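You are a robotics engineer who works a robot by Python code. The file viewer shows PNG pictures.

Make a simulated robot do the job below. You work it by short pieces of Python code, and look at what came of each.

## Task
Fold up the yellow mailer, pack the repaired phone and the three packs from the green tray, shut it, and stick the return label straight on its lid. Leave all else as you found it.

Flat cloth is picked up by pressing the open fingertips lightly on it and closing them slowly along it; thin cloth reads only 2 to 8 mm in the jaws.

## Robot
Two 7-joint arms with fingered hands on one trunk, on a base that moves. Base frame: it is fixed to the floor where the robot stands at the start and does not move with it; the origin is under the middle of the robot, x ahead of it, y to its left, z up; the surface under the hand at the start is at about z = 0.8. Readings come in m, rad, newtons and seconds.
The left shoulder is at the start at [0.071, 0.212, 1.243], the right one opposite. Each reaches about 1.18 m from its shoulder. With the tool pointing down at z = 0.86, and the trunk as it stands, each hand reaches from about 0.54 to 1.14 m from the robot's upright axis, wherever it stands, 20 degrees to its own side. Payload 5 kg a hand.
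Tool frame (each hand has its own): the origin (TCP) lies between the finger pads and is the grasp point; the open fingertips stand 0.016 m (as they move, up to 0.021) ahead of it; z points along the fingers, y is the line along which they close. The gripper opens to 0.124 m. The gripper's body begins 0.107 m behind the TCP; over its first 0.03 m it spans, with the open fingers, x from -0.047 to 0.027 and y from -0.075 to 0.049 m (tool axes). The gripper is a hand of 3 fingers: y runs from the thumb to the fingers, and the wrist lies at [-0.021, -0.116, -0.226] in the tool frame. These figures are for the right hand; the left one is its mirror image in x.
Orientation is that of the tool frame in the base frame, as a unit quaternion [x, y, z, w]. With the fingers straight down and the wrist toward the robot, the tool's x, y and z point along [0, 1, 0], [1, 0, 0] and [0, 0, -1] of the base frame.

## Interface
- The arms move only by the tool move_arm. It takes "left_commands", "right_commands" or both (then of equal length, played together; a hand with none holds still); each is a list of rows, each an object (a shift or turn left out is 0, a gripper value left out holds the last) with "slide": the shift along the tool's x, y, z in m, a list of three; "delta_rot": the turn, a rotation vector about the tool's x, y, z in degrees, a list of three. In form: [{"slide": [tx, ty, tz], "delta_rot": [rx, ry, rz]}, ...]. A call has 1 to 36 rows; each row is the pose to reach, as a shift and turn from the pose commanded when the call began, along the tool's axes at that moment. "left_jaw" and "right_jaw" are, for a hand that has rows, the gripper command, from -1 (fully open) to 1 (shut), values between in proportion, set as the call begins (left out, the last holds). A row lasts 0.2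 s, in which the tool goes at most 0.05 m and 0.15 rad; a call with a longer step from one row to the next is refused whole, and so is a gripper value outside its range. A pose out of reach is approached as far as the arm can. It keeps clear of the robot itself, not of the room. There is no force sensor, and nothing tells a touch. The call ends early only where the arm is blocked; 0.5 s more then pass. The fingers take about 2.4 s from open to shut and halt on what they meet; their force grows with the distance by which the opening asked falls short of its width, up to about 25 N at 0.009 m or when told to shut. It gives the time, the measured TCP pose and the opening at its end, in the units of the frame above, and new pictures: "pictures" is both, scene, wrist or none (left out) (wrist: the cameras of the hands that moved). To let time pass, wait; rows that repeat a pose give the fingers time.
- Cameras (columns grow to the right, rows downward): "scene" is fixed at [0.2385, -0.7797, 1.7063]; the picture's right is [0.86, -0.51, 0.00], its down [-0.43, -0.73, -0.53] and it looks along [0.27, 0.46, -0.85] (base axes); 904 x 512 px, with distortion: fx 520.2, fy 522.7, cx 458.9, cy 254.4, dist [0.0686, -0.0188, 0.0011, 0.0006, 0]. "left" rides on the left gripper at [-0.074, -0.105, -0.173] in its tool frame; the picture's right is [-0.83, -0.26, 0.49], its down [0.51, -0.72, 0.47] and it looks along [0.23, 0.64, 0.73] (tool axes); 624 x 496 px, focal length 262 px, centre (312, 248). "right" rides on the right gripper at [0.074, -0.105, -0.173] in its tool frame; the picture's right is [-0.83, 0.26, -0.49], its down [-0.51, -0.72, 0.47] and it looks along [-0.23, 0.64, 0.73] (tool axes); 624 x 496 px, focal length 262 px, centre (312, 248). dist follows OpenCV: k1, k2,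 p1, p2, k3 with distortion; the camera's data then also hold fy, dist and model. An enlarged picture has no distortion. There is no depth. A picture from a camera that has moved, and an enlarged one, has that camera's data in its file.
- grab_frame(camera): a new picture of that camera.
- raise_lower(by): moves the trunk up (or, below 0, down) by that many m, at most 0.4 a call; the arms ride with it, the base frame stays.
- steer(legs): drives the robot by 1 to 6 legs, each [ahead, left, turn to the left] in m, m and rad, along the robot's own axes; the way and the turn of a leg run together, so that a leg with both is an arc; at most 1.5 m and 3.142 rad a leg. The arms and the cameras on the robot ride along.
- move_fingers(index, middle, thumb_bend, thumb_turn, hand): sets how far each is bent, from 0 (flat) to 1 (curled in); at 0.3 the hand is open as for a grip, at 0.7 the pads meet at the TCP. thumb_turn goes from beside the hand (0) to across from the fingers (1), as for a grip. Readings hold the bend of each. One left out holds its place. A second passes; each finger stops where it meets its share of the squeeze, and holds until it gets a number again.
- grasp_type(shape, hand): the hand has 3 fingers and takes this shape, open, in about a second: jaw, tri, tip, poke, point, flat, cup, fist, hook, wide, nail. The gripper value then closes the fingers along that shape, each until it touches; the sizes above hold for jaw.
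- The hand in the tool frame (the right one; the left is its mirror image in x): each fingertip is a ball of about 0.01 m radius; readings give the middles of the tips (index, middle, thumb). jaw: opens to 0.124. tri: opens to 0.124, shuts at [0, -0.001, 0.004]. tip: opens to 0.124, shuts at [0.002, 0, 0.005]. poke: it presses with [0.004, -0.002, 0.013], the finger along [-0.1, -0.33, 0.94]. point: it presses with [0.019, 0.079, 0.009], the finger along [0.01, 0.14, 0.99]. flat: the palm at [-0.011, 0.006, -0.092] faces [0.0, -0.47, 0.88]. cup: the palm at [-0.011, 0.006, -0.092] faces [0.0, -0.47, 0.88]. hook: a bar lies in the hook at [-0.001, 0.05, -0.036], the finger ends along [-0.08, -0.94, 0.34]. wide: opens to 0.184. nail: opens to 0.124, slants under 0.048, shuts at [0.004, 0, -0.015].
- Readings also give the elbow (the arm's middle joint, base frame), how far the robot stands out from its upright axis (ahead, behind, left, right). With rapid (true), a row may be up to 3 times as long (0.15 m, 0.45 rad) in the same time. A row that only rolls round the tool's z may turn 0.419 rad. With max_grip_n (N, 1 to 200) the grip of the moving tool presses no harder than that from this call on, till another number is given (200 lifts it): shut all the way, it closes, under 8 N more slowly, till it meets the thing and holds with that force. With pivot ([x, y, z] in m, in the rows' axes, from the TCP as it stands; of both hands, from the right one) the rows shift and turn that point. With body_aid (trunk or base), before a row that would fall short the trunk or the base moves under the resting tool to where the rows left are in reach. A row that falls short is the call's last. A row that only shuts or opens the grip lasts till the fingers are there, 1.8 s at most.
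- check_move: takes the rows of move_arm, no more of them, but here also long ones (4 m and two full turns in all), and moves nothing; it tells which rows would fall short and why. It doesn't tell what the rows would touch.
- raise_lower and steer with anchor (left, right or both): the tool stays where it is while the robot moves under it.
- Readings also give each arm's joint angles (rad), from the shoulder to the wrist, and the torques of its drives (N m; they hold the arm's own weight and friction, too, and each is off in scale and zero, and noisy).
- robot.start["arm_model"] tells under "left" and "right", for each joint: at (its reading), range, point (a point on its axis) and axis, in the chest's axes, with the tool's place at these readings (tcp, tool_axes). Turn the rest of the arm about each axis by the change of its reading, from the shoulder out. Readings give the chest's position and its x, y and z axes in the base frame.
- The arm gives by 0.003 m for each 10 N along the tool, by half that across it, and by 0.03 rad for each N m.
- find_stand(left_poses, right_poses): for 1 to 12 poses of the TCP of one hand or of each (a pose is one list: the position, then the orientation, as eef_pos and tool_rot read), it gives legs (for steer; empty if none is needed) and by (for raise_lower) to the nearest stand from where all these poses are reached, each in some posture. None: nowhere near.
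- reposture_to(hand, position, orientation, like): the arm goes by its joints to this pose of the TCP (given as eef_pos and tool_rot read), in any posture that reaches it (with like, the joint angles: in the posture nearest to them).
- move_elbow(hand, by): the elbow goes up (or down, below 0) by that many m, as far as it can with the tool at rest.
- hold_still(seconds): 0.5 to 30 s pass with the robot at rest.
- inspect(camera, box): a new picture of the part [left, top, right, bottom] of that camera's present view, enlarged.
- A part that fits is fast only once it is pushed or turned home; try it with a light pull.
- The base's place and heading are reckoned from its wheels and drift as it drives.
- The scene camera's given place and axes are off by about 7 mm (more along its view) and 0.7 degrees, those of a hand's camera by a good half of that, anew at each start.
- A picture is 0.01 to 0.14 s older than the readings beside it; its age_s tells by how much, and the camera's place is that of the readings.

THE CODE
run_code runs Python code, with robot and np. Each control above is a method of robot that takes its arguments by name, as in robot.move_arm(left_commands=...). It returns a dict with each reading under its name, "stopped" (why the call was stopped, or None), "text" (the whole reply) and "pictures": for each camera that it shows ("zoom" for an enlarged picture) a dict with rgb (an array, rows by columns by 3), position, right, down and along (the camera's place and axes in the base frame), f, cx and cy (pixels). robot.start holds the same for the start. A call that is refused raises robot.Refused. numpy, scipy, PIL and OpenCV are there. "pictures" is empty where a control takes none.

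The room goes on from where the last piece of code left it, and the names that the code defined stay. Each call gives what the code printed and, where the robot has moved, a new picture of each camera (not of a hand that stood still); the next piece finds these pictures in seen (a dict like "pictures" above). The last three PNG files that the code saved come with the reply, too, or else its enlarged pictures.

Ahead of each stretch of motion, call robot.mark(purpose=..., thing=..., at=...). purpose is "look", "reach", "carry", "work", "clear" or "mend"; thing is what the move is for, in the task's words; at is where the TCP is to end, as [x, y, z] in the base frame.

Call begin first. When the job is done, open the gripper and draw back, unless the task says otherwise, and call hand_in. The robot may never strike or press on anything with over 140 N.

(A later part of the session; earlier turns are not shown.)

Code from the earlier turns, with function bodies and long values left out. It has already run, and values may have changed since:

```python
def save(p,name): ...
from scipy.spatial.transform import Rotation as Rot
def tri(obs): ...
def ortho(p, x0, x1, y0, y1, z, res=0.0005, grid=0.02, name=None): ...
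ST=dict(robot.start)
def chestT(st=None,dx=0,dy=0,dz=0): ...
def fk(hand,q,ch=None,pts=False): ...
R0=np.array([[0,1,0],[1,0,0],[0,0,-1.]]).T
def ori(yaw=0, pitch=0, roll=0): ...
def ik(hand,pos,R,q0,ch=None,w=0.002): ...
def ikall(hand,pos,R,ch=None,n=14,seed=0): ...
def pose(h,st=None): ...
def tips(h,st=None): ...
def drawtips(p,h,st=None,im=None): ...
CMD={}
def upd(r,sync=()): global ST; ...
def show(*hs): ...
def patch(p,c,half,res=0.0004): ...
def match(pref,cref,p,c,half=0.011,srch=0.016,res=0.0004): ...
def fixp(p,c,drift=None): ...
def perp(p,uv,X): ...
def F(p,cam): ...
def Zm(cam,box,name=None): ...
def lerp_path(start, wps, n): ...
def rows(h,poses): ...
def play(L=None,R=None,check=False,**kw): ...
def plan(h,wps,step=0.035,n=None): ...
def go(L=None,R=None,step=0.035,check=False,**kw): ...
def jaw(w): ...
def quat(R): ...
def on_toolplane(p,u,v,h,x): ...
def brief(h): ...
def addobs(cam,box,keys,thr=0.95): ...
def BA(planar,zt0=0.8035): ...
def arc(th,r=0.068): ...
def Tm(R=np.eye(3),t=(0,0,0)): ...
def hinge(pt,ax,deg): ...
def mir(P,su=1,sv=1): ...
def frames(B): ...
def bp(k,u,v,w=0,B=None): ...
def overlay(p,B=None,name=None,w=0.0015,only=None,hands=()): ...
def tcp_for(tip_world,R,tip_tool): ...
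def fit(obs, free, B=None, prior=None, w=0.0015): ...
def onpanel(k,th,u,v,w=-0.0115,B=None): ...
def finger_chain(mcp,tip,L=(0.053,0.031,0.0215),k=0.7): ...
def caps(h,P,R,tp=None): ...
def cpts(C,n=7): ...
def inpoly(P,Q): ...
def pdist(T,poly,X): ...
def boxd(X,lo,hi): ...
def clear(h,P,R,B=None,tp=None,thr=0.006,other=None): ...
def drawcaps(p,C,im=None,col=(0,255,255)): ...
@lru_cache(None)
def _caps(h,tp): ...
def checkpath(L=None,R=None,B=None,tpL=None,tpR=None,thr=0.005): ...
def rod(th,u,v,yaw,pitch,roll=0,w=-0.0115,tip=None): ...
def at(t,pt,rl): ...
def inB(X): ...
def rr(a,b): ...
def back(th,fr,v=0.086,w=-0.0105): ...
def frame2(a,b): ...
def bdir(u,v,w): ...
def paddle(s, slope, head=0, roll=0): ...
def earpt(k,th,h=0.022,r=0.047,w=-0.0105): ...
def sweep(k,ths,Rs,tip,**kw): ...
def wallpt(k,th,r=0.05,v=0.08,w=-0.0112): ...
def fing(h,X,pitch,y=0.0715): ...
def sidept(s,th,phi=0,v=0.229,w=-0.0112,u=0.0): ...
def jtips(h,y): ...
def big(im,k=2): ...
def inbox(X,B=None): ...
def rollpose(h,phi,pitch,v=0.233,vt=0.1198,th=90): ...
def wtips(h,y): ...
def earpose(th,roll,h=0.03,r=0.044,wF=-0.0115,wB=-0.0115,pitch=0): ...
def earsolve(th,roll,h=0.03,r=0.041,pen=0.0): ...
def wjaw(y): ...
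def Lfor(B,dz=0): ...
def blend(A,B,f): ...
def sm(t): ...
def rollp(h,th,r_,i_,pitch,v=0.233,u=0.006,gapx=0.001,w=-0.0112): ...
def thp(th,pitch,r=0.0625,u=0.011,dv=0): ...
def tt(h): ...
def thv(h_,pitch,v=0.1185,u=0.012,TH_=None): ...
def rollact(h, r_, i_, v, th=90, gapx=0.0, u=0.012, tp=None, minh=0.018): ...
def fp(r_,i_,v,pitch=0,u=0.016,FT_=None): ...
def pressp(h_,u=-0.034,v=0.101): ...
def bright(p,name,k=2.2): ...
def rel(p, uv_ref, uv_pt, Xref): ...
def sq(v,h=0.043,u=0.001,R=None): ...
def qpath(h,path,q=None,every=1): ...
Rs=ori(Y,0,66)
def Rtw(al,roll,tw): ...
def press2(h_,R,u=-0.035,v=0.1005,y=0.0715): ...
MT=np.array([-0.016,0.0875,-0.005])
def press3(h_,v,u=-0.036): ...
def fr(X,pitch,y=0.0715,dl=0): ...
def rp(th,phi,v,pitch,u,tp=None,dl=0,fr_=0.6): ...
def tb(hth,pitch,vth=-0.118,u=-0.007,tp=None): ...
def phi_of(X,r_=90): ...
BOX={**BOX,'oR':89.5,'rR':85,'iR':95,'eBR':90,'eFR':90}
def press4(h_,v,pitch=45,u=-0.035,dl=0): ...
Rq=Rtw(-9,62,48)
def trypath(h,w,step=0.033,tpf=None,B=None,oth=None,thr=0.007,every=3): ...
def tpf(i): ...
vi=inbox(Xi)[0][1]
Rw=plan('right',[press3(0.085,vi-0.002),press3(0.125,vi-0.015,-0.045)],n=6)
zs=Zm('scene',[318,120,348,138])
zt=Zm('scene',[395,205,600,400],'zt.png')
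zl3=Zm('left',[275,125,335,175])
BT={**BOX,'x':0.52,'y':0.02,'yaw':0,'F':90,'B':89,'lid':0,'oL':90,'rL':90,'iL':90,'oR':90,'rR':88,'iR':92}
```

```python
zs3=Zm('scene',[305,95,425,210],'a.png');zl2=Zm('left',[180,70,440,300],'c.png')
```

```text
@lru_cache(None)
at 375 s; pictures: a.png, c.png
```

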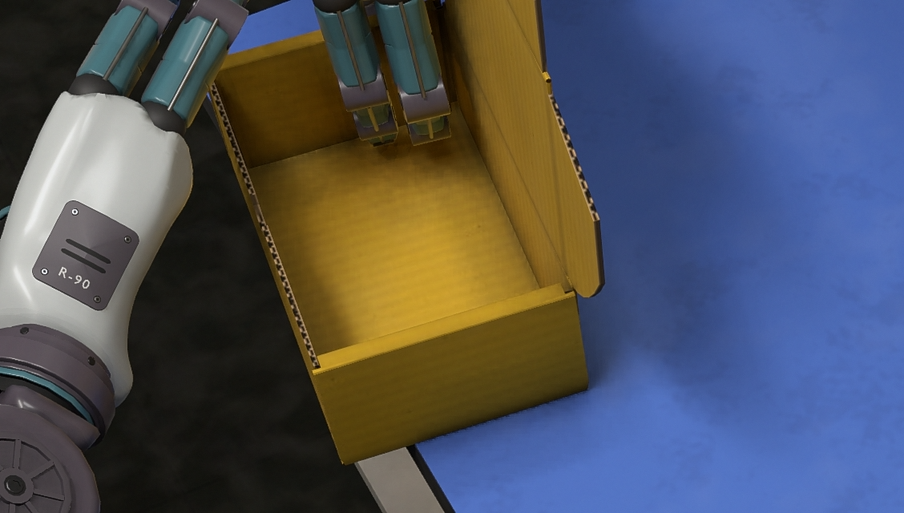

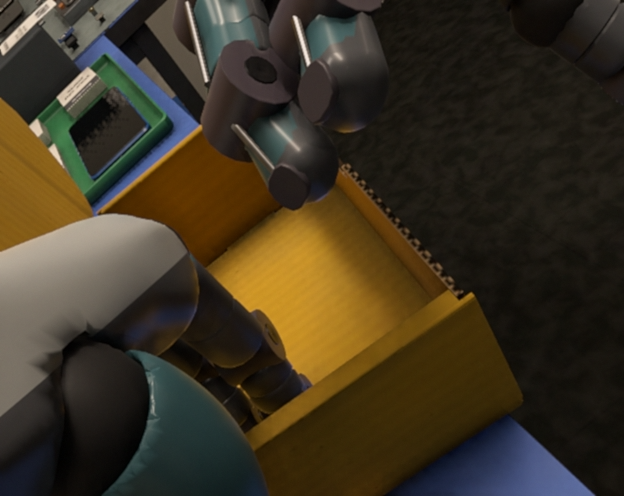

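```python
obs=[(zs3,'oR',-0.063,-0.1765,313,372,0),(zs3,'oR',0.063,-0.1765,574,291,0),(zs3,'oR',-0.063,-0.1075,342,464,-0.0015),(zs3,'oR',0.063,-0.1075,588,388,-0.0015),(zs3,'lid',0.2485,-0.0975,547,78,0),(zs3,'F',-0.1295,-0.105,316,367,0),(zl2,'oL',-0.063,0.1765,471,295,0),(zl2,'oL',-0.063,0.1075,523,403,-0.0015)]
BOX=fit(obs,['x','y','yaw','lid','F'],{**BOX,'oL':90,'rL':92,'iL':88,'oR':89,'B':89});Y=BOX['yaw']
GL=np.linalg.inv(frames(BOX)['base'])@Tm(CMD['left'][1],CMD['left'][0])
BT={**BOX,'x':0.522,'y':0.03,'yaw':0}
Lw=plan('left',[Lfor(BT,0.0005)],step=0.014)
Rq=Rot.from_euler('z',3,degrees=True).as_matrix()@Rq
Rw=plan('right',[(tcp_for(bp('base',-0.04,-0.02,0.125,BT),Rq,MT),Rq),(tcp_for(bp('base',-0.034,-0.102,0.10,BT),Rq,MT),Rq)],n=len(Lw))
print(len(Lw));checkpath(Lw,Rw,[blend(BOX,BT,(i+1)/len(Lw)) for i in range(len(Lw))],jtips('left',0.024),tt('right'),0.004)
qpath('left',Lw,every=4);qpath('right',Rw,every=4);
```

```text
{'x': 0.4454, 'y': 0.0625, 'yaw': -7.5354, 'lid': -2.0136, 'F': 90.901} res mm [1.1 0.9 0.5 1.4 0.8 1.4 2.4 1.7]
5
0 {'L': {'palm~lid': 3.4, 'palm~dL': 3.4}}
1 {'L': {'palm~lid': 2.0, 'palm~dL': 2.0}}
2 {'L': {'palm~lid': -0.6, 'palm~dL': -0.6}}
3 {'L': {'palm~lid': -1.8, 'palm~dL': -1.8}}
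4 {'L': {'palm~lid': 0.8, 'palm~dL': 0.8}}
0 [ 1.09  0.68 -0.63  1.75  1.49 -1.56 -1.07] 0.0
4 [ 1.16  0.6  -0.64  1.63  1.43 -1.53 -1.01] 0.0
0 [ 0.6   0.64 -0.9   2.21 -0.42 -0.25  1.53] 0.0
4 [ 0.47  0.9  -0.58  2.07 -0.28  0.19  1.63] 0.0
at 375 s; pictures: none, as the robot has not moved
```

```python
Lw=plan('left',[Lfor(BT,0.0005)],n=8)
Rw=plan('right',[(tcp_for(bp('base',-0.04,-0.02,0.125,BT),Rq,MT),Rq),(tcp_for(bp('base',-0.034,-0.102,0.10,BT),Rq,MT),Rq)],n=8)
robot.mark(purpose='carry',thing='yellow mailer',at=Lw[-1][0].tolist())
play(L=[CMD['left']],left_jaw=1.0,max_grip_n=10);print(tt('left'),ST['left_finger_gap'])
play(L=Lw,R=Rw);show()
zs3=Zm('scene',[335,95,455,210],'a.png');zl2=Zm('left',[180,70,440,300],'c.png');zb=Zm('right',[280,215,400,310],'zb.png')
```

```text
[[-0.0078  0.0093  0.0048]
 [ 0.016   0.0081  0.0039]
 [-0.0002 -0.0147  0.0028]] 0.005
left pos [0.5466 0.1356 0.8267] err mm [-0.6 -0.8  0.5] rot err [-0.1  0.3 -0.2] gap 0.005 bend [0.7, 0.7, 0.67, 1.0]
   tips [[0.5377, 0.1276, 0.8212], [0.5614, 0.1246, 0.8225], [0.5496, 0.1516, 0.8238]] 
   tool tips [[-0.008, 0.0089, 0.0056], [0.0159, 0.0094, 0.0041], [0.0014, -0.0162, 0.0029]] 
   q [1.161, 0.599, -0.644, 1.627, 1.433, -1.532, -1.014] tq [41.56, 3.84, 15.06, 10.54, 1.89, 1.13, -0.17] elbow [0.2086, 0.4598, 0.9472]
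right pos [ 0.415  -0.0749  0.8501] err mm [ 0.5 -0.4 -1.6] rot err [-0.  -0.2 -0.1] gap 0.1552 bend [0.24, 0.23, 0.0, 1.0]
   tips [[0.4709, -0.0612, 0.9148], [0.487, -0.0723, 0.9006], [0.3493, -0.0955, 0.7964]] 
   tool tips [[0.0091, 0.0859, -0.006], [-0.015, 0.0865, -0.0051], [0.0003, -0.087, -0.0073]] 
   q [0.463, 0.899, -0.572, 2.066, -0.293, 0.195, 1.635] tq [16.73, 19.93, 13.26, 14.1, 0.23, 0.81, 0.16] elbow [-0.0504, -0.5742, 0.9289]
at 379 s; pictures: scene, right, left, a.png, c.png, zb.png
```

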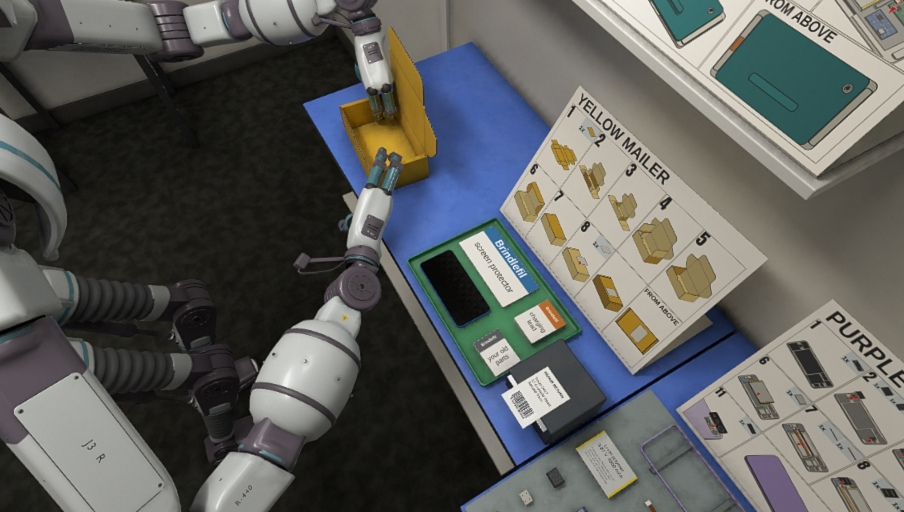

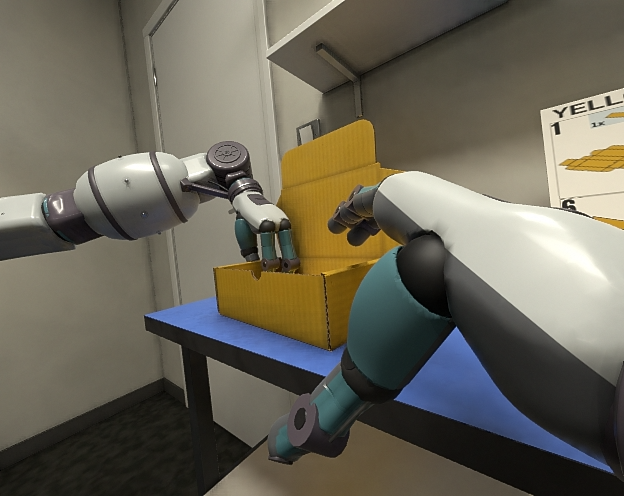

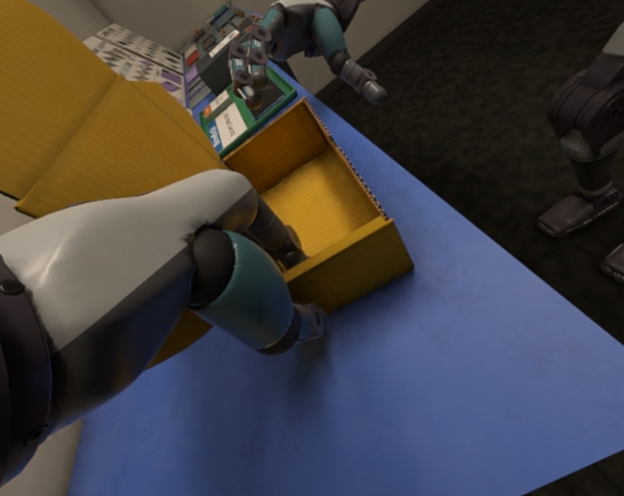

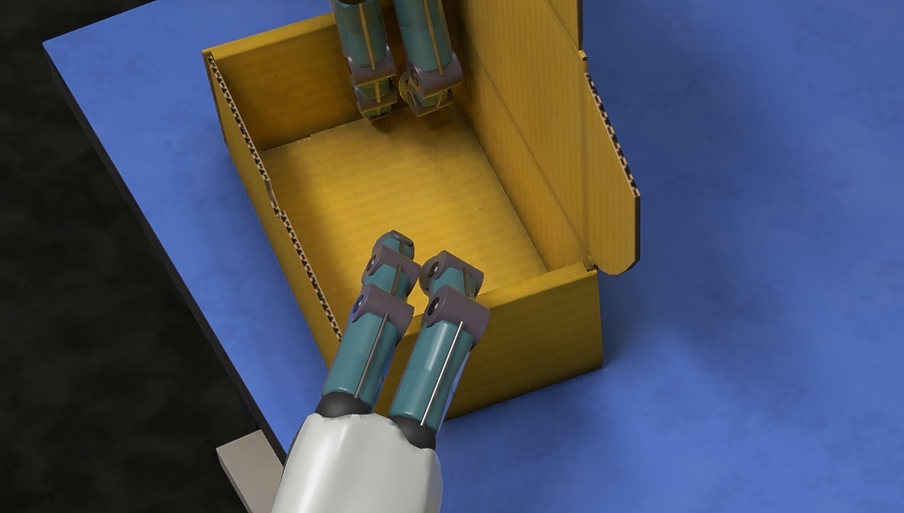

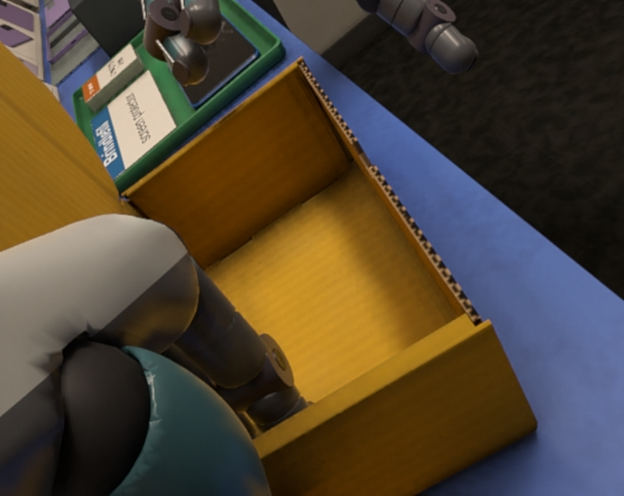

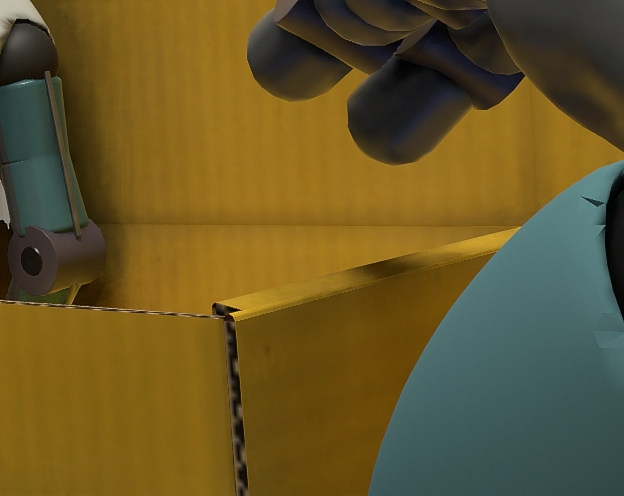

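```python
obs=[(zs3,'oL',-0.063,0.1765,204,52,0),(zs3,'oR',0.063,-0.1765,596,270,0),(zs3,'oR',0.063,-0.1075,602,367,-0.0015),(zs3,'lid',0.2485,-0.0975,583,54,0),(zl2,'oL',-0.063,0.1765,489,322,0),(zl2,'oL',-0.063,0.1075,536,429,-0.0015),(zl2,'oR',-0.063,-0.1765,300,58,0),(zb,'oR',-0.063,-0.1765,229,320,0)]
BOX=fit(obs,['x','y','yaw','lid'],BT);Y=BOX['yaw']
zl3=Zm('left',[275,135,335,180]);bright(zl3,'c.png');zs=Zm('scene',[350,115,380,133]);bright(zs,'zs.png');za=Zm('right',[312,262,342,286],'za.png')
```

```text
{'x': 0.5122, 'y': 0.0352, 'yaw': -6.2826, 'lid': -1.9233} res mm [1.  0.2 0.9 2.4 0.7 0.8 0.4 1.5]
at 379 s; pictures: c.png, zs.png, za.png
```

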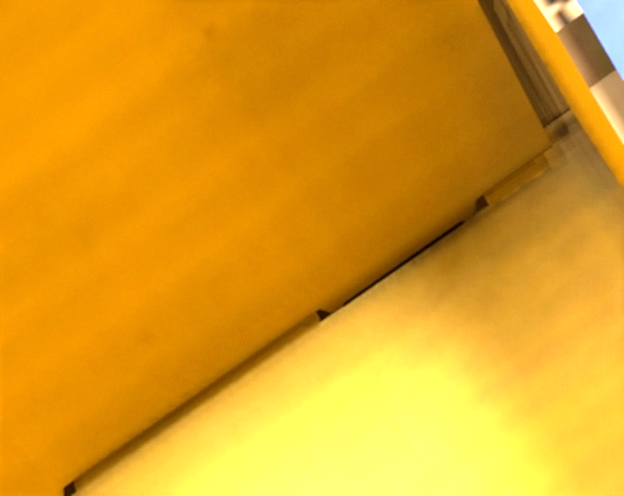

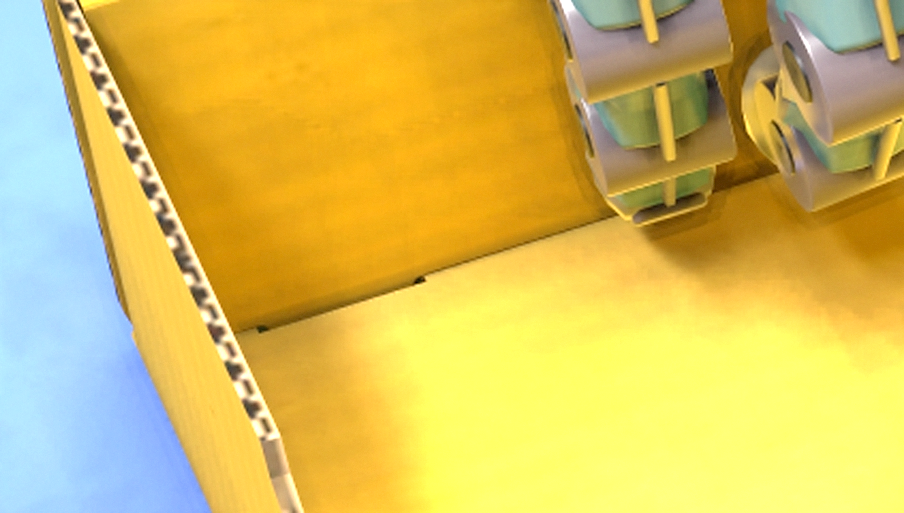

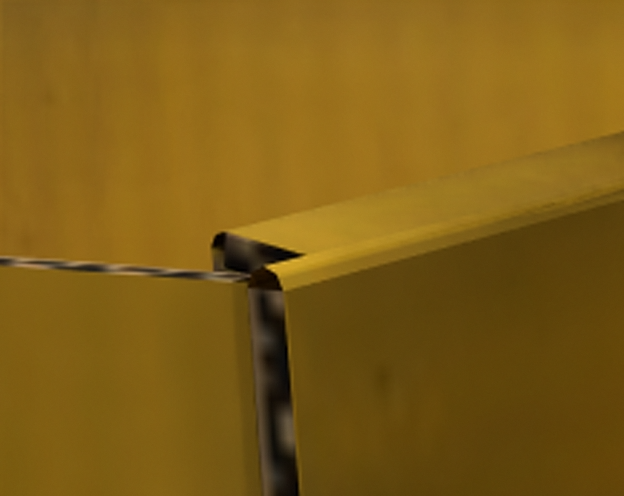

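```python
Rw=plan('right',[press3(0.086,-0.1032,-0.030),press3(0.061,-0.1025,-0.030)],n=6)
print(clear('right',*Rw[-1],BOX,tt('right'),0.006))
PL,RL=CMD['left']
Lw=[CMD['left']]+plan('left',[(PL+bdir(-0.006,0,0.02),RL),(PL+bdir(-0.015,0.002,0.075),RL)],n=5)
robot.mark(purpose='work',thing='yellow mailer',at=Rw[-1][0].tolist())
play(L=[CMD['left']],left_jaw=jaw(0.034),max_grip_n=200)
play(L=Lw[1:],R=Rw);print(inbox(tips('right')).round(4),inbox(tips('left')).round(4));show('right')
zl3=Zm('left',[250,150,370,260]);bright(zl3,'c.png');za=Zm('right',[310,225,380,275],'za.png')
```

```text
{'idx3~F': 2.1, 'idx3~eFR': 2.4, 'mid2~eFR': 4.6, 'mid3~eFR': -11.2, 'idx2~oR': 3.0, 'idx3~oR': 0.6, 'mid2~oR': 0.1, 'mid3~oR': -11.5, 'idx2~rR': 3.0, 'idx3~rR': -2.7, 'mid2~rR': 0.1, 'mid3~rR': -6.7, 'idx2~iR': 4.9, 'idx3~iR': -2.7, 'mid3~iR': -11.5}
[[-0.0504 -0.0939  0.0837]
 [-0.0291 -0.1036  0.0748]
 [-0.1623 -0.1403 -0.0399]] [[0.0014 0.078  0.0949]
 [0.0238 0.0766 0.0944]
 [0.0096 0.132  0.0968]]
right pos [ 0.3988 -0.0661  0.8186] err mm [ 1.1 -0.2  5.9] rot err [ 0.1 -2.7 -0.1] gap 0.1556 bend [0.24, 0.21, 0.0, 1.0]
   tips [[0.4518, -0.0526, 0.8857], [0.472, -0.0646, 0.8768], [0.3355, -0.0865, 0.7621]] 
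   tool tips [[0.0091, 0.0859, -0.006], [-0.0152, 0.092, -0.0072], [0.0003, -0.087, -0.0073]] 
   q [0.387, 0.824, -0.539, 2.026, -0.321, 0.26, 1.545] tq [2.87, 21.62, 4.14, 3.4, -0.58, -2.02, 0.39] elbow [-0.0736, -0.55, 0.9055]
at 384 s; pictures: scene, right, left, c.png, za.png
```

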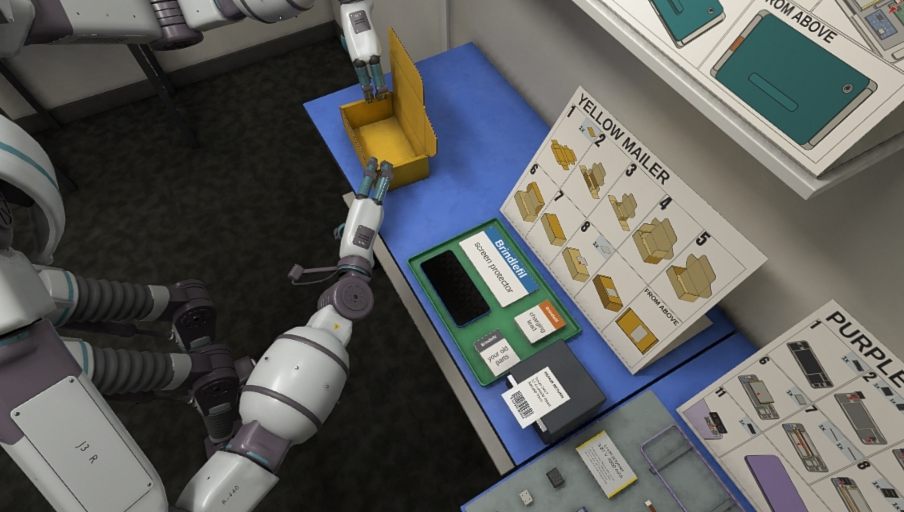

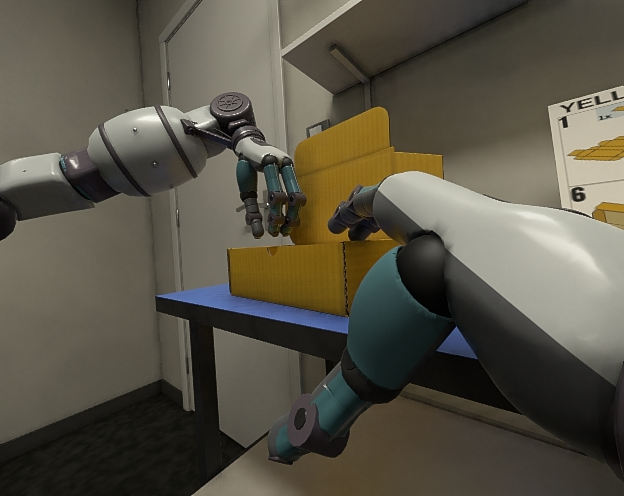

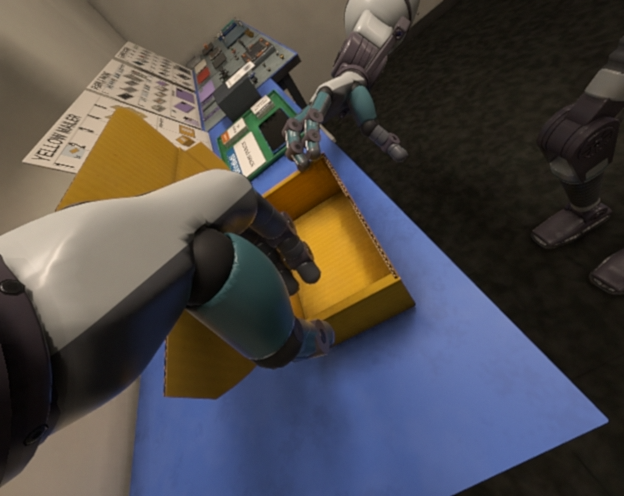

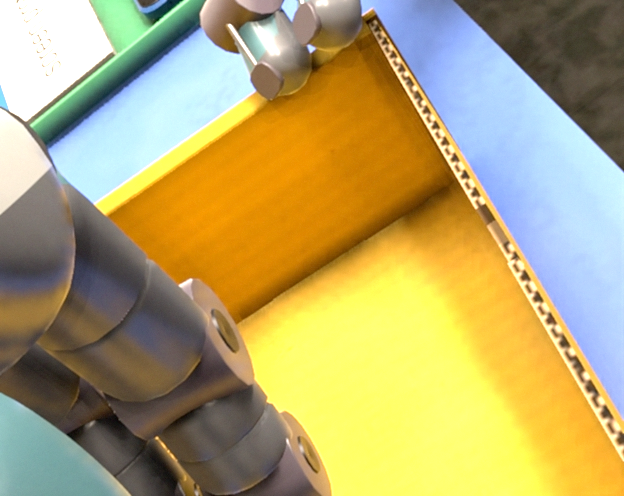

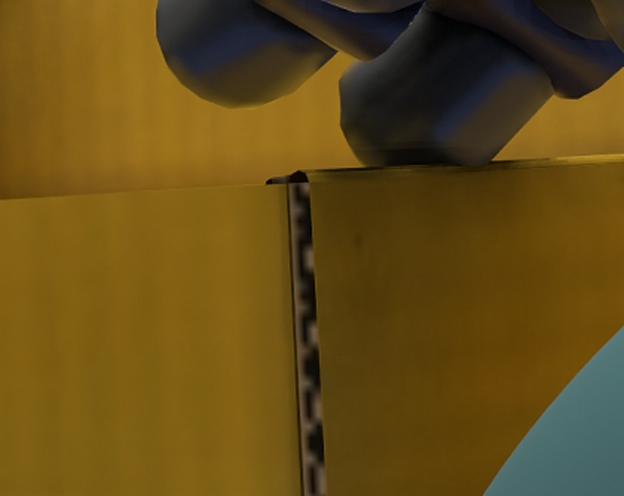

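```python
for h in('left','right'): show(h)
ps=F(robot.grab_frame(camera='scene')['pictures']['scene'],'scene')
pl=F(robot.grab_frame(camera='left')['pictures']['left'],'left')
pr=F(robot.grab_frame(camera='right')['pictures']['right'],'right')
save(ps,'s.png');overlay(pl,name='l.png');overlay(pr,name='r.png')
print({k:v for k,v in ST.items() if k not in('pictures','text')})
```

```text
left pos [0.5329 0.1379 0.9018] err mm [ 0.4 -2.1  0.6] rot err [-0.2  0.1 -0.2] gap 0.035 bend [0.59, 0.59, 0.59, 1.0]
   tips [[0.5222, 0.1125, 0.8969], [0.5443, 0.1088, 0.8964], [0.5362, 0.1653, 0.8988]] 
   tool tips [[-0.0081, 0.0263, 0.005], [0.0143, 0.0278, 0.0055], [0.0005, -0.0276, 0.0029]] 
   q [1.213, 0.627, -0.609, 1.724, 1.485, -1.604, -0.906] tq [40.19, 4.3, 15.09, 9.84, 1.75, 1.04, -0.1] elbow [0.2165, 0.4768, 0.9694]
right pos [ 0.3988 -0.0661  0.8186] err mm [ 1.1 -0.2  5.9] rot err [ 0.1 -2.7 -0.1] gap 0.1556 bend [0.24, 0.21, 0.0, 1.0]
   tips [[0.4518, -0.0526, 0.8857], [0.472, -0.0646, 0.8768], [0.3355, -0.0865, 0.7621]] 
   tool tips [[0.0091, 0.0859, -0.006], [-0.0152, 0.092, -0.0072], [0.0003, -0.087, -0.0073]] 
   q [0.387, 0.824, -0.539, 2.026, -0.321, 0.26, 1.545] tq [2.87, 21.62, 4.14, 3.4, -0.58, -2.02, 0.39] elbow [-0.0736, -0.55, 0.9055]
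{'stopped': None, 'clock': 383.3, 'left_eef_pos': [0.5329, 0.1379, 0.9018], 'left_tool_rot': [0.999, -0.051, -0.001, 0.002], 'left_finger_gap': 0.035, 'left_shape': 'jaw', 'left_bend': [0.59, 0.59, 0.59, 1.0], 'left_fingertips': [[-0.0081, 0.0263, 0.005], [0.0143, 0.0278, 0.0055], [0.0005, -0.0276, 0.0029]], 'left_joint angles': [1.213, 0.627, -0.609, 1.724, 1.485, -1.604, -0.906], 'left_joint torques': [40.19, 4.3, 15.09, 9.84, 1.75, 1.04, -0.1], 'left_elbow': [0.2165, 0.4768, 0.9694], 'right_eef_pos': [0.3988, -0.0661, 0.8186], 'right_tool_rot': [0.396, 0.756, 0.511, -0.104], 'right_finger_gap': 0.1556, 'right_shape': 'wide', 'right_bend': [0.24, 0.21, 0.0, 1.0], 'right_fingertips': [[0.0091, 0.0859, -0.006], [-0.0152, 0.092, -0.0072], [0.0003, -0.087, -0.0073]], 'right_joint angles': [0.387, 0.824, -0.539, 2.026, -0.321, 0.26, 1.545], 'right_joint torques': [2.87, 21.62, 4.14, 3.4, -0.58, -2.02, 0.39], 'right_elbow': [-0.0736, -0.55, 0.9055], 'trunk travel left (down, up)': [-0.438, 0.126], 'robot x, y, heading': [-0.1482, -0.0016, -0.002], 'stands out': [0.769, 0.26, 0.572, 0.647], 'chest position': [-0.0947, 0.0013, 1.2525], 'chest axes': [[0.8927, -0.0025, -0.4506], [0.0027, 1.0, -0.0001], [0.4506, -0.0011, 0.8927]], 'arm_model': {'left': {'at': [2.03715, 0.3187, -1.46747, 1.9052, 0.95435, -1.65911, 1.52559], 'range': [[-1.15192, 2.96706], [-0.40143, 2.56563], [-2.56563, 2.56563], [0.03491, 2.51327], [-2.86234, 2.86234], [-2.00713, 2.00713], [-3.00197, 3.00197]], 'point': [[0.02, 0.1279, 0.0], [0.02, 0.2117, 0.0], [0.1417, 0.2567, 0.0613], [0.4341, 0.3277, 0.2126], [0.4572, 0.1866, 0.2411], [0.4395, -0.1122, 0.2649], [0.4888, -0.1122, 0.2406]], 'axis': [[0.0, -1.0, 0.0], [-0.4497, 0.0, 0.8932], [-0.8482, -0.3134, -0.427], [0.4761, -0.098, -0.8739], [0.0592, 0.9951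, -0.0793], [-0.4406, -0.0453, -0.8966], [-0.8975, -0.0001, 0.4411]], 'slides': [False, False, False, False, False, False, False], 'tcp': [0.6446, -0.1335, 0.1159], 'tool_axes': [[-0.0002, 1.0, 0.0], [0.8924, 0.0002, 0.4513], [0.4513, 0.0, -0.8924]]}, 'right': {'at': [0.69185, 2.55935, -0.97721, 2.31954, 0.46967, 0.13334, 1.59209], 'range': [[-1.15192, 2.96706], [-0.40143, 2.56563], [-2.56563, 2.56563], [0.03491, 2.51327], [-2.86234, 2.86234], [-2.00713, 2.00713], [-3.00197, 3.00197]], 'point': [[0.02, -0.128, 0.0], [0.02, -0.2117, 0.0], [-0.0565, -0.2907, 0.0923], [-0.209, -0.4997, 0.3079], [-0.0795, -0.5499, 0.2637], [0.1882, -0.5898, 0.1335], [0.2376, -0.5898, 0.1093]], 'axis': [[0.0, -1.0, 0.0], [-0.77, 0.0, -0.638], [-0.5329, -0.55, 0.6431], [0.4421, 0.4671, 0.7657], [0.8913, -0.1328, -0.4336], [0.4399, 0.0209, 0.8978], [0.898, 0.0001, -0.44]], 'slides': [False, False, False, False, False, False, False], 'tcp': [0.3935, -0.5684, -0.0152], 'tool_axes': [[0.0001, 1.0, 0.0003], [0.8918, -0.0002, 0.4524], [0.4524, 0.0002, -0.8918]]}}, "left joints allow a turn about the tool's z of": [2.443, -2.269], "right joints allow a turn about the tool's z of": [2.967, -4.887], 'taken': ''}
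at 384 s; pictures: s.png, l.png, r.png
```

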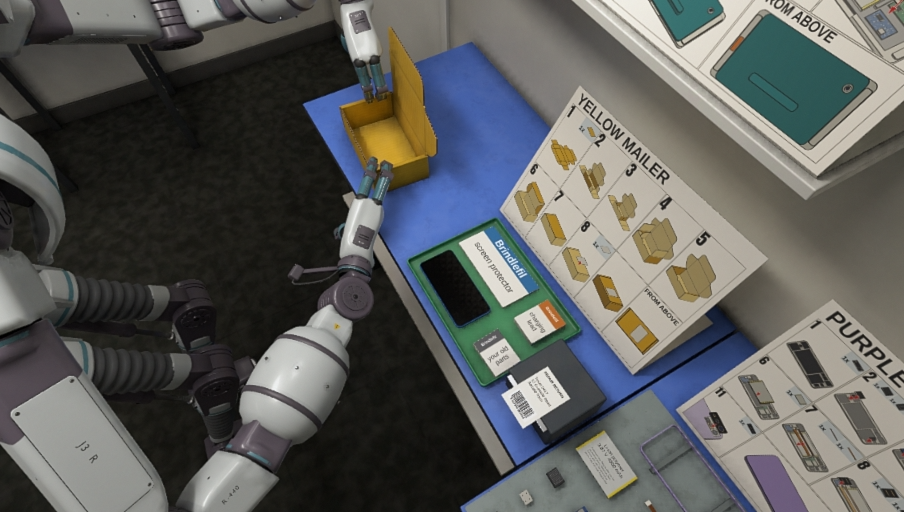

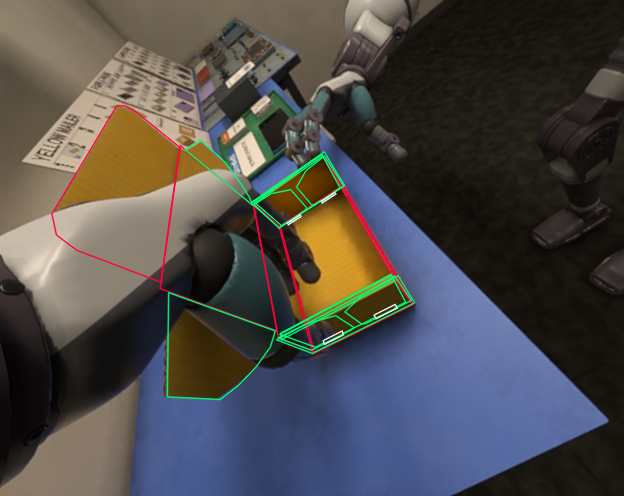

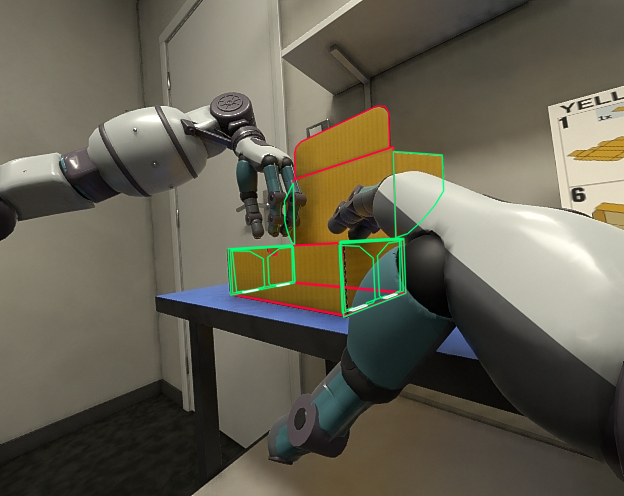

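```python
print(Rot.from_matrix(R0).as_quat(), Rq.round(3), Rs.round(3))
for w,name in((0.0735,'phone'),(0.084,'prot'),(0.058,'lead'),(0.056,'old')):
    y=w/2+0.009
    for ht in(0.012,0.029,0.045,0.053):
        best=None
        for pit in(-10,-5,0,5,10,15):
            for du in np.arange(-0.008,0.0081,0.002):
                R=ori(Y,pit);P=tcp_for(bp('base',du,0,ht),R,[0,0,0.0045])
                o=clear('right',P,R,BOX,jtips('right',y+0.003),0.03)
                o={k:v for k,v in o.items() if not k.endswith('base') and not k.endswith('table')}
                m=min(o.values())
                if best is None or m>best[0]: best=(m,pit,round(du,3),{k:v for k,v in o.items() if v<m+2})
        print(name,ht,best)
```

```text
@lru_cache(None)
[0.7071 0.7071 0.     0.    ] [[-0.639  0.736  0.224]
 [ 0.492  0.168  0.854]
 [ 0.591  0.656 -0.469]] [[ 0.031  0.997  0.069]
 [ 0.406 -0.076  0.911]
 [ 0.914  0.    -0.407]]
phone 0.012 (-8.7, 5, np.float64(0.004), {'th2~F': -7.7, 'idx1~B': -7.5, 'idx2~B': -8.7, 'idx3~B': -7.5, 'mid1~B': -7.5, 'mid2~B': -8.7, 'mid3~B': -7.5, 'idx1~lid': -7.4, 'idx2~lid': -6.9, 'mid1~lid': -7.4, 'mid2~lid': -6.9})
phone 0.029 (-8.4, 5, np.float64(0.004), {'th2~F': -7.9, 'idx2~B': -8.4, 'idx3~B': -7.2, 'mid2~B': -8.4, 'mid3~B': -7.2, 'idx1~lid': -6.6, 'idx2~lid': -7.5, 'mid1~lid': -6.6, 'mid2~lid': -7.5})
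phone 0.045 (-6.1, 5, np.float64(0.002), {'th2~F': -4.8, 'th3~F': -5.3, 'idx2~B': -6.0, 'idx3~B': -4.8, 'mid2~B': -6.0, 'mid3~B': -4.8, 'idx2~lid': -6.1, 'idx3~lid': -4.9, 'mid2~lid': -6.1, 'mid3~lid': -4.9})
phone 0.053 (-4.6, 0, np.float64(-0.002), {'th3~F': -4.6, 'idx2~B': -2.9, 'mid2~B': -2.9, 'idx1~lid': -4.3, 'idx2~lid': -3.9, 'idx3~lid': -2.7, 'mid1~lid': -4.3, 'mid2~lid': -3.9, 'mid3~lid': -2.7})
prot 0.012 (-10.6, 0, np.float64(-0.008), {'th2~F': -9.8, 'th3~F': -10.6})
prot 0.029 (-10.3, 0, np.float64(-0.008), {'th3~F': -10.3})
prot 0.045 (-9.4, 5, np.float64(0.002), {'th3~F': -8.9, 'idx2~B': -8.7, 'idx3~B': -7.7, 'mid2~B': -8.7, 'mid3~B': -7.7, 'idx2~lid': -9.4, 'idx3~lid': -8.2, 'mid2~lid': -9.4, 'mid3~lid': -8.2})
prot 0.053 (-7.8, 15, np.float64(0.006), {'th2~F': -7.7, 'th3~F': -7.8, 'idx3~B': -7.4, 'mid3~B': -7.4, 'idx2~lid': -7.2, 'idx3~lid': -7.2, 'mid2~lid': -7.2, 'mid3~lid': -7.2})
lead 0.012 (-4.3, 5, np.float64(0.004), {'th2~F': -3.2, 'idx1~B': -4.3, 'idx2~B': -3.8, 'mid1~B': -4.3, 'mid2~B': -3.8, 'idx1~lid': -4.1, 'idx2~lid': -3.6, 'mid1~lid': -4.1, 'mid2~lid': -3.6})
lead 0.029 (-3.5, 5, np.float64(0.004), {'th2~F': -2.5, 'idx2~B': -3.1, 'mid2~B': -3.1, 'idx1~lid': -3.5, 'idx2~lid': -3.1, 'mid1~lid': -3.5, 'mid2~lid': -3.1})
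lead 0.045 (-1.2, 5, np.float64(0.002), {'th2~F': -1.2, 'th3~F': 0.1, 'idx2~B': -0.4, 'mid2~B': -0.4, 'idx1~lid': -0.7, 'idx2~lid': -0.4, 'mid1~lid': -0.7, 'mid2~lid': -0.4})
lead 0.053 (0.1, 5, np.float64(0.0), {'th2~F': 0.1, 'th3~F': 1.5, 'idx1~lid': 1.7, 'idx2~lid': 2.0, 'mid1~lid': 1.7, 'mid2~lid': 2.0})
old 0.012 (-3.8, 5, np.float64(0.004), {'th2~F': -2.7, 'idx1~B': -3.8, 'idx2~B': -3.3, 'mid1~B': -3.8, 'mid2~B': -3.3, 'idx1~lid': -3.6, 'idx2~lid': -3.1, 'mid1~lid': -3.6, 'mid2~lid': -3.1})
old 0.029 (-3.0, 5, np.float64(0.004), {'th2~F': -1.8, 'idx2~B': -2.4, 'mid2~B': -2.4, 'idx1~lid': -3.0, 'idx2~lid': -2.5, 'mid1~lid': -3.0, 'mid2~lid': -2.5})
old 0.045 (-0.6, 5, np.float64(0.002), {'th2~F': -0.6, 'th3~F': 0.9, 'idx2~B': 0.4, 'mid2~B': 0.4, 'idx1~lid': -0.2, 'idx2~lid': 0.3, 'mid1~lid': -0.2, 'mid2~lid': 0.3})
old 0.053 (0.9, 0, np.float64(-0.004), {'th2~F': 2.2, 'th3~F': 0.9, 'idx1~lid': 1.5, 'idx2~lid': 2.0, 'mid1~lid': 1.5, 'mid2~lid': 2.0})
at 384 s; pictures: none, as the robot has not moved
```

```python
Rs=ori(Y,0,66);RsL=ori(Y,0,-66)
def sl(v,h=0.044,u=0.001,R=None):
    R=RsL if R is None else R
    return (tcp_for(bp('base',u,v,h),R,[0,0,0.004]),R)
for v in(0.19,0.16,0.13,0.092):
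    print(v,clear('left',*sl(v,0.042),BOX,wtips('left',0.096 if v>0.1 else 0.075),0.012))
print('left path')
wl=[(bp('base',-0.005,0.14,0.125),ori(Y-70,0,-10)),(bp('base',-0.02,0.20,0.10),ori(Y-35,0,-40)),sl(0.20,0.055,-0.002)]
PL=trypath('left',wl,tpf=lambda i:jtips('left',min(0.0715,0.027+0.006*i)))
print('right path')
print(Rot.from_matrix(Rq@R0.T).as_euler('ZXY',degrees=True))
p0=CMD['right'][0]
wr=[(p0+[-0.003,-0.003,0.055],Rq),(np.array([0.40,-0.17,0.93]),ori(Y+35,15,40)),(np.array([0.44,-0.33,0.94]),ori(20,5,12)),(np.array([0.465,-0.47,0.91]),ori(0,0,0))]
PR=trypath('right',wr)
```

```text
0.19 {}
0.16 {}
0.13 {}
0.092 {'th2~F': 0.8, 'th3~F': -1.8, 'idx2~B': -6.3, 'idx3~B': -5.1, 'mid2~B': 1.2, 'mid3~B': -1.0, 'idx2~lid': 2.2, 'idx3~lid': 3.1, 'th2~eFL': 0.8, 'th3~eFL': -1.8, 'idx2~eBL': -6.3, 'idx3~eBL': -5.1, 'mid2~eBL': 1.2, 'mid3~eBL': -1.0, 'idx2~oL': -7.3, 'idx3~oL': -6.1, 'mid2~oL': -1.4, 'mid3~oL': -2.8, 'th2~oL': -2.4, 'th3~oL': -4.9, 'idx2~rL': -0.1, 'idx3~rL': 2.9, 'th2~rL': 6.7, 'th3~rL': 8.4, 'idx2~iL': -0.4, 'idx3~iL': 0.6, 'mid2~iL': 7.3, 'mid3~iL': 5.4, 'th2~iL': 5.7, 'th3~iL': 2.2, 'idx1~dL': 9.5, 'idx2~dL': 0.3, 'idx3~dL': 2.7}
left path
20 rows
0 [ 1.21  0.64 -0.59  1.73  1.49 -1.6  -0.85] 0.0
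3 [ 1.19  0.68 -0.55  1.75  1.5  -1.59 -0.62] 0.0
6 [ 1.12  0.72 -0.47  1.72  1.57 -1.54 -0.42] 0.0
9 [ 1.02  0.76 -0.38  1.68  1.64 -1.47 -0.22] 0.0
12 [ 0.89  0.77 -0.28  1.67  1.7  -1.34 -0.05] 0.0
15 [ 0.73  0.75 -0.18  1.69  1.73 -1.15  0.08] 0.0
18 [ 0.61  0.7  -0.1   1.71  1.72 -1.    0.2 ] 0.0
19 [ 0.59  0.69 -0.09  1.72  1.72 -0.96  0.23] 0.0
right path
[ 52.3802  36.2143 -54.4168]
17 rows
0 {'mid3~oR': 6.9, 'mid3~rR': 5.8, 'mid3~iR': 5.8}
0 [ 0.41  0.88 -0.57  2.07 -0.3   0.2   1.59] 0.0
3 [ 0.62  1.14 -0.74  2.2  -0.19  0.03  1.76] 0.0
6 [ 2.2   1.34 -2.27  2.25  0.14 -0.01  1.9 ] 0.0001
9 [ 2.66  1.43 -2.56  2.23  1.4  -0.35  0.57] 0.0
12 [ 2.74  1.52 -2.53  2.18  1.21 -0.64  0.6 ] 0.0
15 [ 2.74  1.54 -2.53  2.12  1.04 -0.79  0.75] 0.0
16 [ 2.74  1.54 -2.53  2.1   1.   -0.82  0.78] 0.0
at 384 s; pictures: none, as the robot has not moved
```

```python
def elbow_of(h,q):
    return None
q0=ST['right_joint angles']
for q00 in([0.6,0.8,-0.6,1.8,-1.3,1.0,1.5],[0.6,0.8,-0.6,1.8,1.3,-1.0,0.0],[0.9,0.6,-0.6,1.8,-1.5,1.2,2.5]):
    for nm,P,R in(('tray',[0.47,-0.50,0.83],ori(0,0)),('box90',[0.51,0.03,0.83],ori(Y+90,0)),('box0',[0.51,0.03,0.86],ori(Y,0))):
        q,e=ik('right',np.array(P),R,q00);print(nm,np.round(q,2),round(e,4))
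    print()
for wr in([(p0+[-0.003,-0.003,0.055],Rq),(np.array([0.42,-0.13,0.93]),ori(Y+45,10,25)),(np.array([0.45,-0.28,0.94]),ori(30,0,0)),(np.array([0.465,-0.47,0.91]),ori(0,0,0))],
          [(p0+[-0.003,-0.003,0.055],Rq),(np.array([0.42,-0.11,0.92]),ori(Y+60,20,20)),(np.array([0.45,-0.25,0.94]),ori(45,0,0)),(np.array([0.465,-0.47,0.91]),ori(0,0,0))]):
    PR=trypath('right',wr,every=2)
```

```text
tray [-0.25  2.22 -0.16  1.98  0.02 -0.29  2.19] 0.0001
box90 [ 1.16  0.44 -0.79  1.78 -1.97  1.39  2.58] 0.0
box0 [ 1.01  0.23 -0.77  2.03  0.05 -1.84  0.89] 0.0001

tray [ 0.34  1.07  0.08  1.98  0.87 -1.09  0.36] 0.0
box90 [ 1.21  0.47 -0.85  1.78  1.21 -1.34 -0.54] 0.0
box0 [ 1.03  0.25 -0.8   2.03  0.08 -1.84  0.93] 0.0

tray [ 0.54  0.47  0.4   1.98 -2.54  1.55  3.  ] 0.0
box90 [ 1.19  0.46 -0.83  1.78 -1.94  1.36  2.6 ] 0.0
box0 [ 0.62 -0.19 -0.01  2.09 -2.86  1.53  3.  ] 0.1715

20 rows
0 {'mid3~oR': 6.4, 'mid3~rR': 5.3, 'mid3~iR': 5.3}
0 [ 0.41  0.88 -0.57  2.07 -0.3   0.2   1.59] 0.0
2 [ 0.51  1.   -0.63  2.16 -0.27  0.1   1.66] 0.0
4 [ 0.98  1.21 -1.08  2.21 -0.17 -0.02  1.75] 0.0
6 [ 1.94  1.24 -2.01  2.24  0.14 -0.08  1.67] 0.0001
8 [ 2.55  1.05 -2.57  2.22  1.01 -0.07  1.02] 0.0004
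10 [ 2.65  1.14 -2.57  2.23  1.25 -0.33  0.69] 0.0
12 [ 2.72  1.21 -2.56  2.24  1.16 -0.56  0.65] 0.0
14 [ 2.74  1.34 -2.57  2.21  1.1  -0.68  0.68] 0.0
16 [ 2.75  1.45 -2.57  2.17  1.05 -0.75  0.72] 0.0
18 [ 2.76  1.52 -2.56  2.12  1.01 -0.8   0.77] 0.0
19 [ 2.76  1.54 -2.56  2.1   1.   -0.82  0.79] 0.0
22 rows
0 {'mid3~oR': 6.1, 'mid3~rR': 5.0, 'mid3~iR': 5.0}
0 [ 0.41  0.88 -0.57  2.07 -0.3   0.2   1.59] 0.0
2 [ 0.5   0.98 -0.63  2.15 -0.28  0.13  1.65] 0.0
4 [ 0.9   1.17 -1.    2.18 -0.28  0.06  1.77] 0.0
6 [ 1.71  1.23 -1.78  2.19 -0.31  0.04  1.94] 0.0001
8 [ 2.37  1.09 -2.4   2.18 -0.32  0.07  2.08] 0.0
10 [ 2.61  1.09 -2.57  2.17 -1.26  0.2   3.  ] 0.0073
12 [ 2.69  1.15 -2.57  2.12 -1.35  0.43  3.  ] 0.0281
14 [ 2.72  1.29 -2.57  2.07 -1.38  0.52  3.  ] 0.0505
16 [ 2.73  1.41 -2.57  2.   -1.39  0.57  3.  ] 0.0726
18 [ 2.74  1.5  -2.57  1.93 -1.38  0.59  3.  ] 0.0924
20 [ 2.74  1.55 -2.57  1.86 -1.36  0.59  3.  ] 0.109
21 [ 2.73  1.56 -2.57  1.82 -1.35  0.59  3.  ] 0.1157
at 384 s; pictures: none, as the robot has not moved
```

```python
def chk(h,w):
    r=robot.check_move(**{h+'_commands':rows(h,w)});print(r['text']);return r
a=[(p0+[-0.003,-0.003,0.055],Rq),(np.array([0.42,-0.13,0.93]),ori(Y+45,10,25)),(np.array([0.45,-0.28,0.94]),ori(30,0,0)),(np.array([0.465,-0.47,0.91]),ori(0,0,0))]
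b=[(np.array([0.472,-0.50,0.816]),ori(0)),(np.array([0.472,-0.45,0.93]),ori(10)),(np.array([0.50,0.03,0.93]),ori(Y+90)),(np.array([0.51,0.035,0.817]),ori(Y+90)),(np.array([0.50,0.03,0.93]),ori(Y+90)),(np.array([0.56,-0.35,0.92]),ori(0)),(np.array([0.57,-0.35,0.816]),ori(0)),(np.array([0.54,-0.33,0.92]),ori(0)),(np.array([0.50,0.03,0.93]),ori(Y,5)),(np.array([0.51,0.035,0.855]),ori(Y,5))]
r=chk('right',a+b)
print({k:v for k,v in r.items() if k not in('text','pictures')})
r=chk('right',a+b[:1]+b[7:]+[(np.array([0.53,0.03,1.0]),ori(Y,5)),(np.array([0.55,0.17,1.0]),ori(Y,0)),(np.array([0.55,0.17,0.92]),ori(Y,0)),(np.array([0.475,0.10,0.92]),ori(Y,10))])
```

```text
every row is in reach
right fingertips at the last pose, as now bent (base frame): [[0.596, 0.034, 0.868], [0.597, 0.01, 0.869], [0.422, 0.044, 0.855]]
{'stopped': None, 'every row is in reach': '', 'right fingertips at the last pose, as now bent (base frame)': [[0.596, 0.034, 0.868], [0.597, 0.01, 0.869], [0.422, 0.044, 0.855]]}
right hand would fall short: row 11 (row 11: the arm would meet the other arm; short by 0.075 m and 0.0 rad; another posture of the arm reaches the last pose; with body_aid the robot looks for a place from which the rows are in reach)
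right fingertips at the last pose, as now bent (base frame): [[0.559, 0.099, 0.941], [0.561, 0.075, 0.941], [0.388, 0.109, 0.912]]
at 384 s; pictures: scene
```

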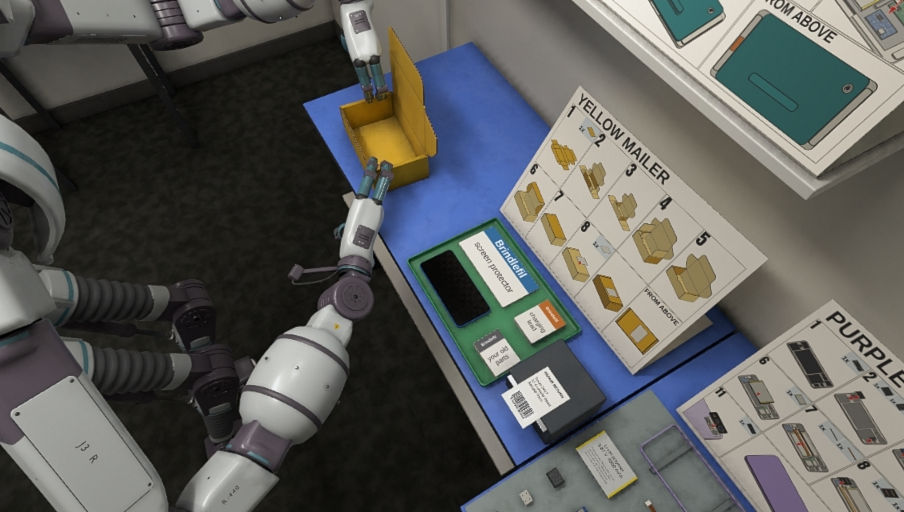

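```python
wr=[(p0+[-0.003,-0.003,0.055],Rq),(np.array([0.42,-0.13,0.93]),ori(Y+45,10,25)),(np.array([0.45,-0.28,0.94]),ori(30,0,0)),(np.array([0.468,-0.485,0.895]),ori(0,0,0))]
n=22
PL=plan('left',wl,n=n);PR=plan('right',wr,n=n)
checkpath(PL,PR,tpL=jtips('left',0.05))
robot.mark(purpose='reach',thing='"your old parts" pack in the green tray (right hand); left end of the yellow mailer (left hand)',at=[0.472,-0.50,0.816])
r=play(PL,PR,left_jaw=-1,pictures='both')
show()
pl=F(r['pictures']['left'],'left');pr=F(r['pictures']['right'],'right');ps=F(r['pictures']['scene'],'scene')
overlay(pl,name='l.png');save(pr,'r.png');overlay(ps,name='s.png')
```

```text
0 {'R': {'mid3~oR': 4.9, 'mid3~rR': 3.7, 'mid3~iR': 3.7}}
left pos [0.5322 0.2368 0.8572] err mm [-0.3 -1.  -1.4] rot err [ 0.2 -0.1  0.1] gap 0.1235 bend [0.3, 0.3, 0.3, 0.97]
   tips [[0.6022, 0.2222, 0.8635], [0.6032, 0.2306, 0.8414], [0.4595, 0.2429, 0.8567]] 
   tool tips [[-0.0086, 0.0712, 0.0038], [0.015, 0.0713, 0.0052], [-0.0003, -0.0729, 0.0018]] 
   q [0.585, 0.707, -0.101, 1.73, 1.728, -0.939, 0.232] tq [27.01, 16.88, 13.75, 13.28, 1.99, 1.59, -0.48] elbow [0.0031, 0.5199, 0.8847]
right pos [ 0.4694 -0.487   0.891 ] err mm [ 1.4 -2.  -4. ] rot err [ 0.2 -0.2  0. ] gap 0.1552 bend [0.24, 0.23, 0.0, 1.0]
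   tips [[0.5553, -0.4779, 0.8973], [0.5558, -0.5021, 0.8965], [0.3824, -0.4867, 0.8981]] 
   tool tips [[0.0091, 0.0859, -0.006], [-0.0151, 0.0864, -0.0053], [0.0003, -0.087, -0.0073]] 
   q [1.059, 1.548, -0.864, 2.058, 0.997, -0.805, 0.733] tq [19.82, 29.84, 19.49, 3.87, -0.68, 1.01, 0.28] elbow [-0.0341, -0.6876, 1.2248]
at 392 s; pictures: scene, right, left, l.png, r.png, s.png
```

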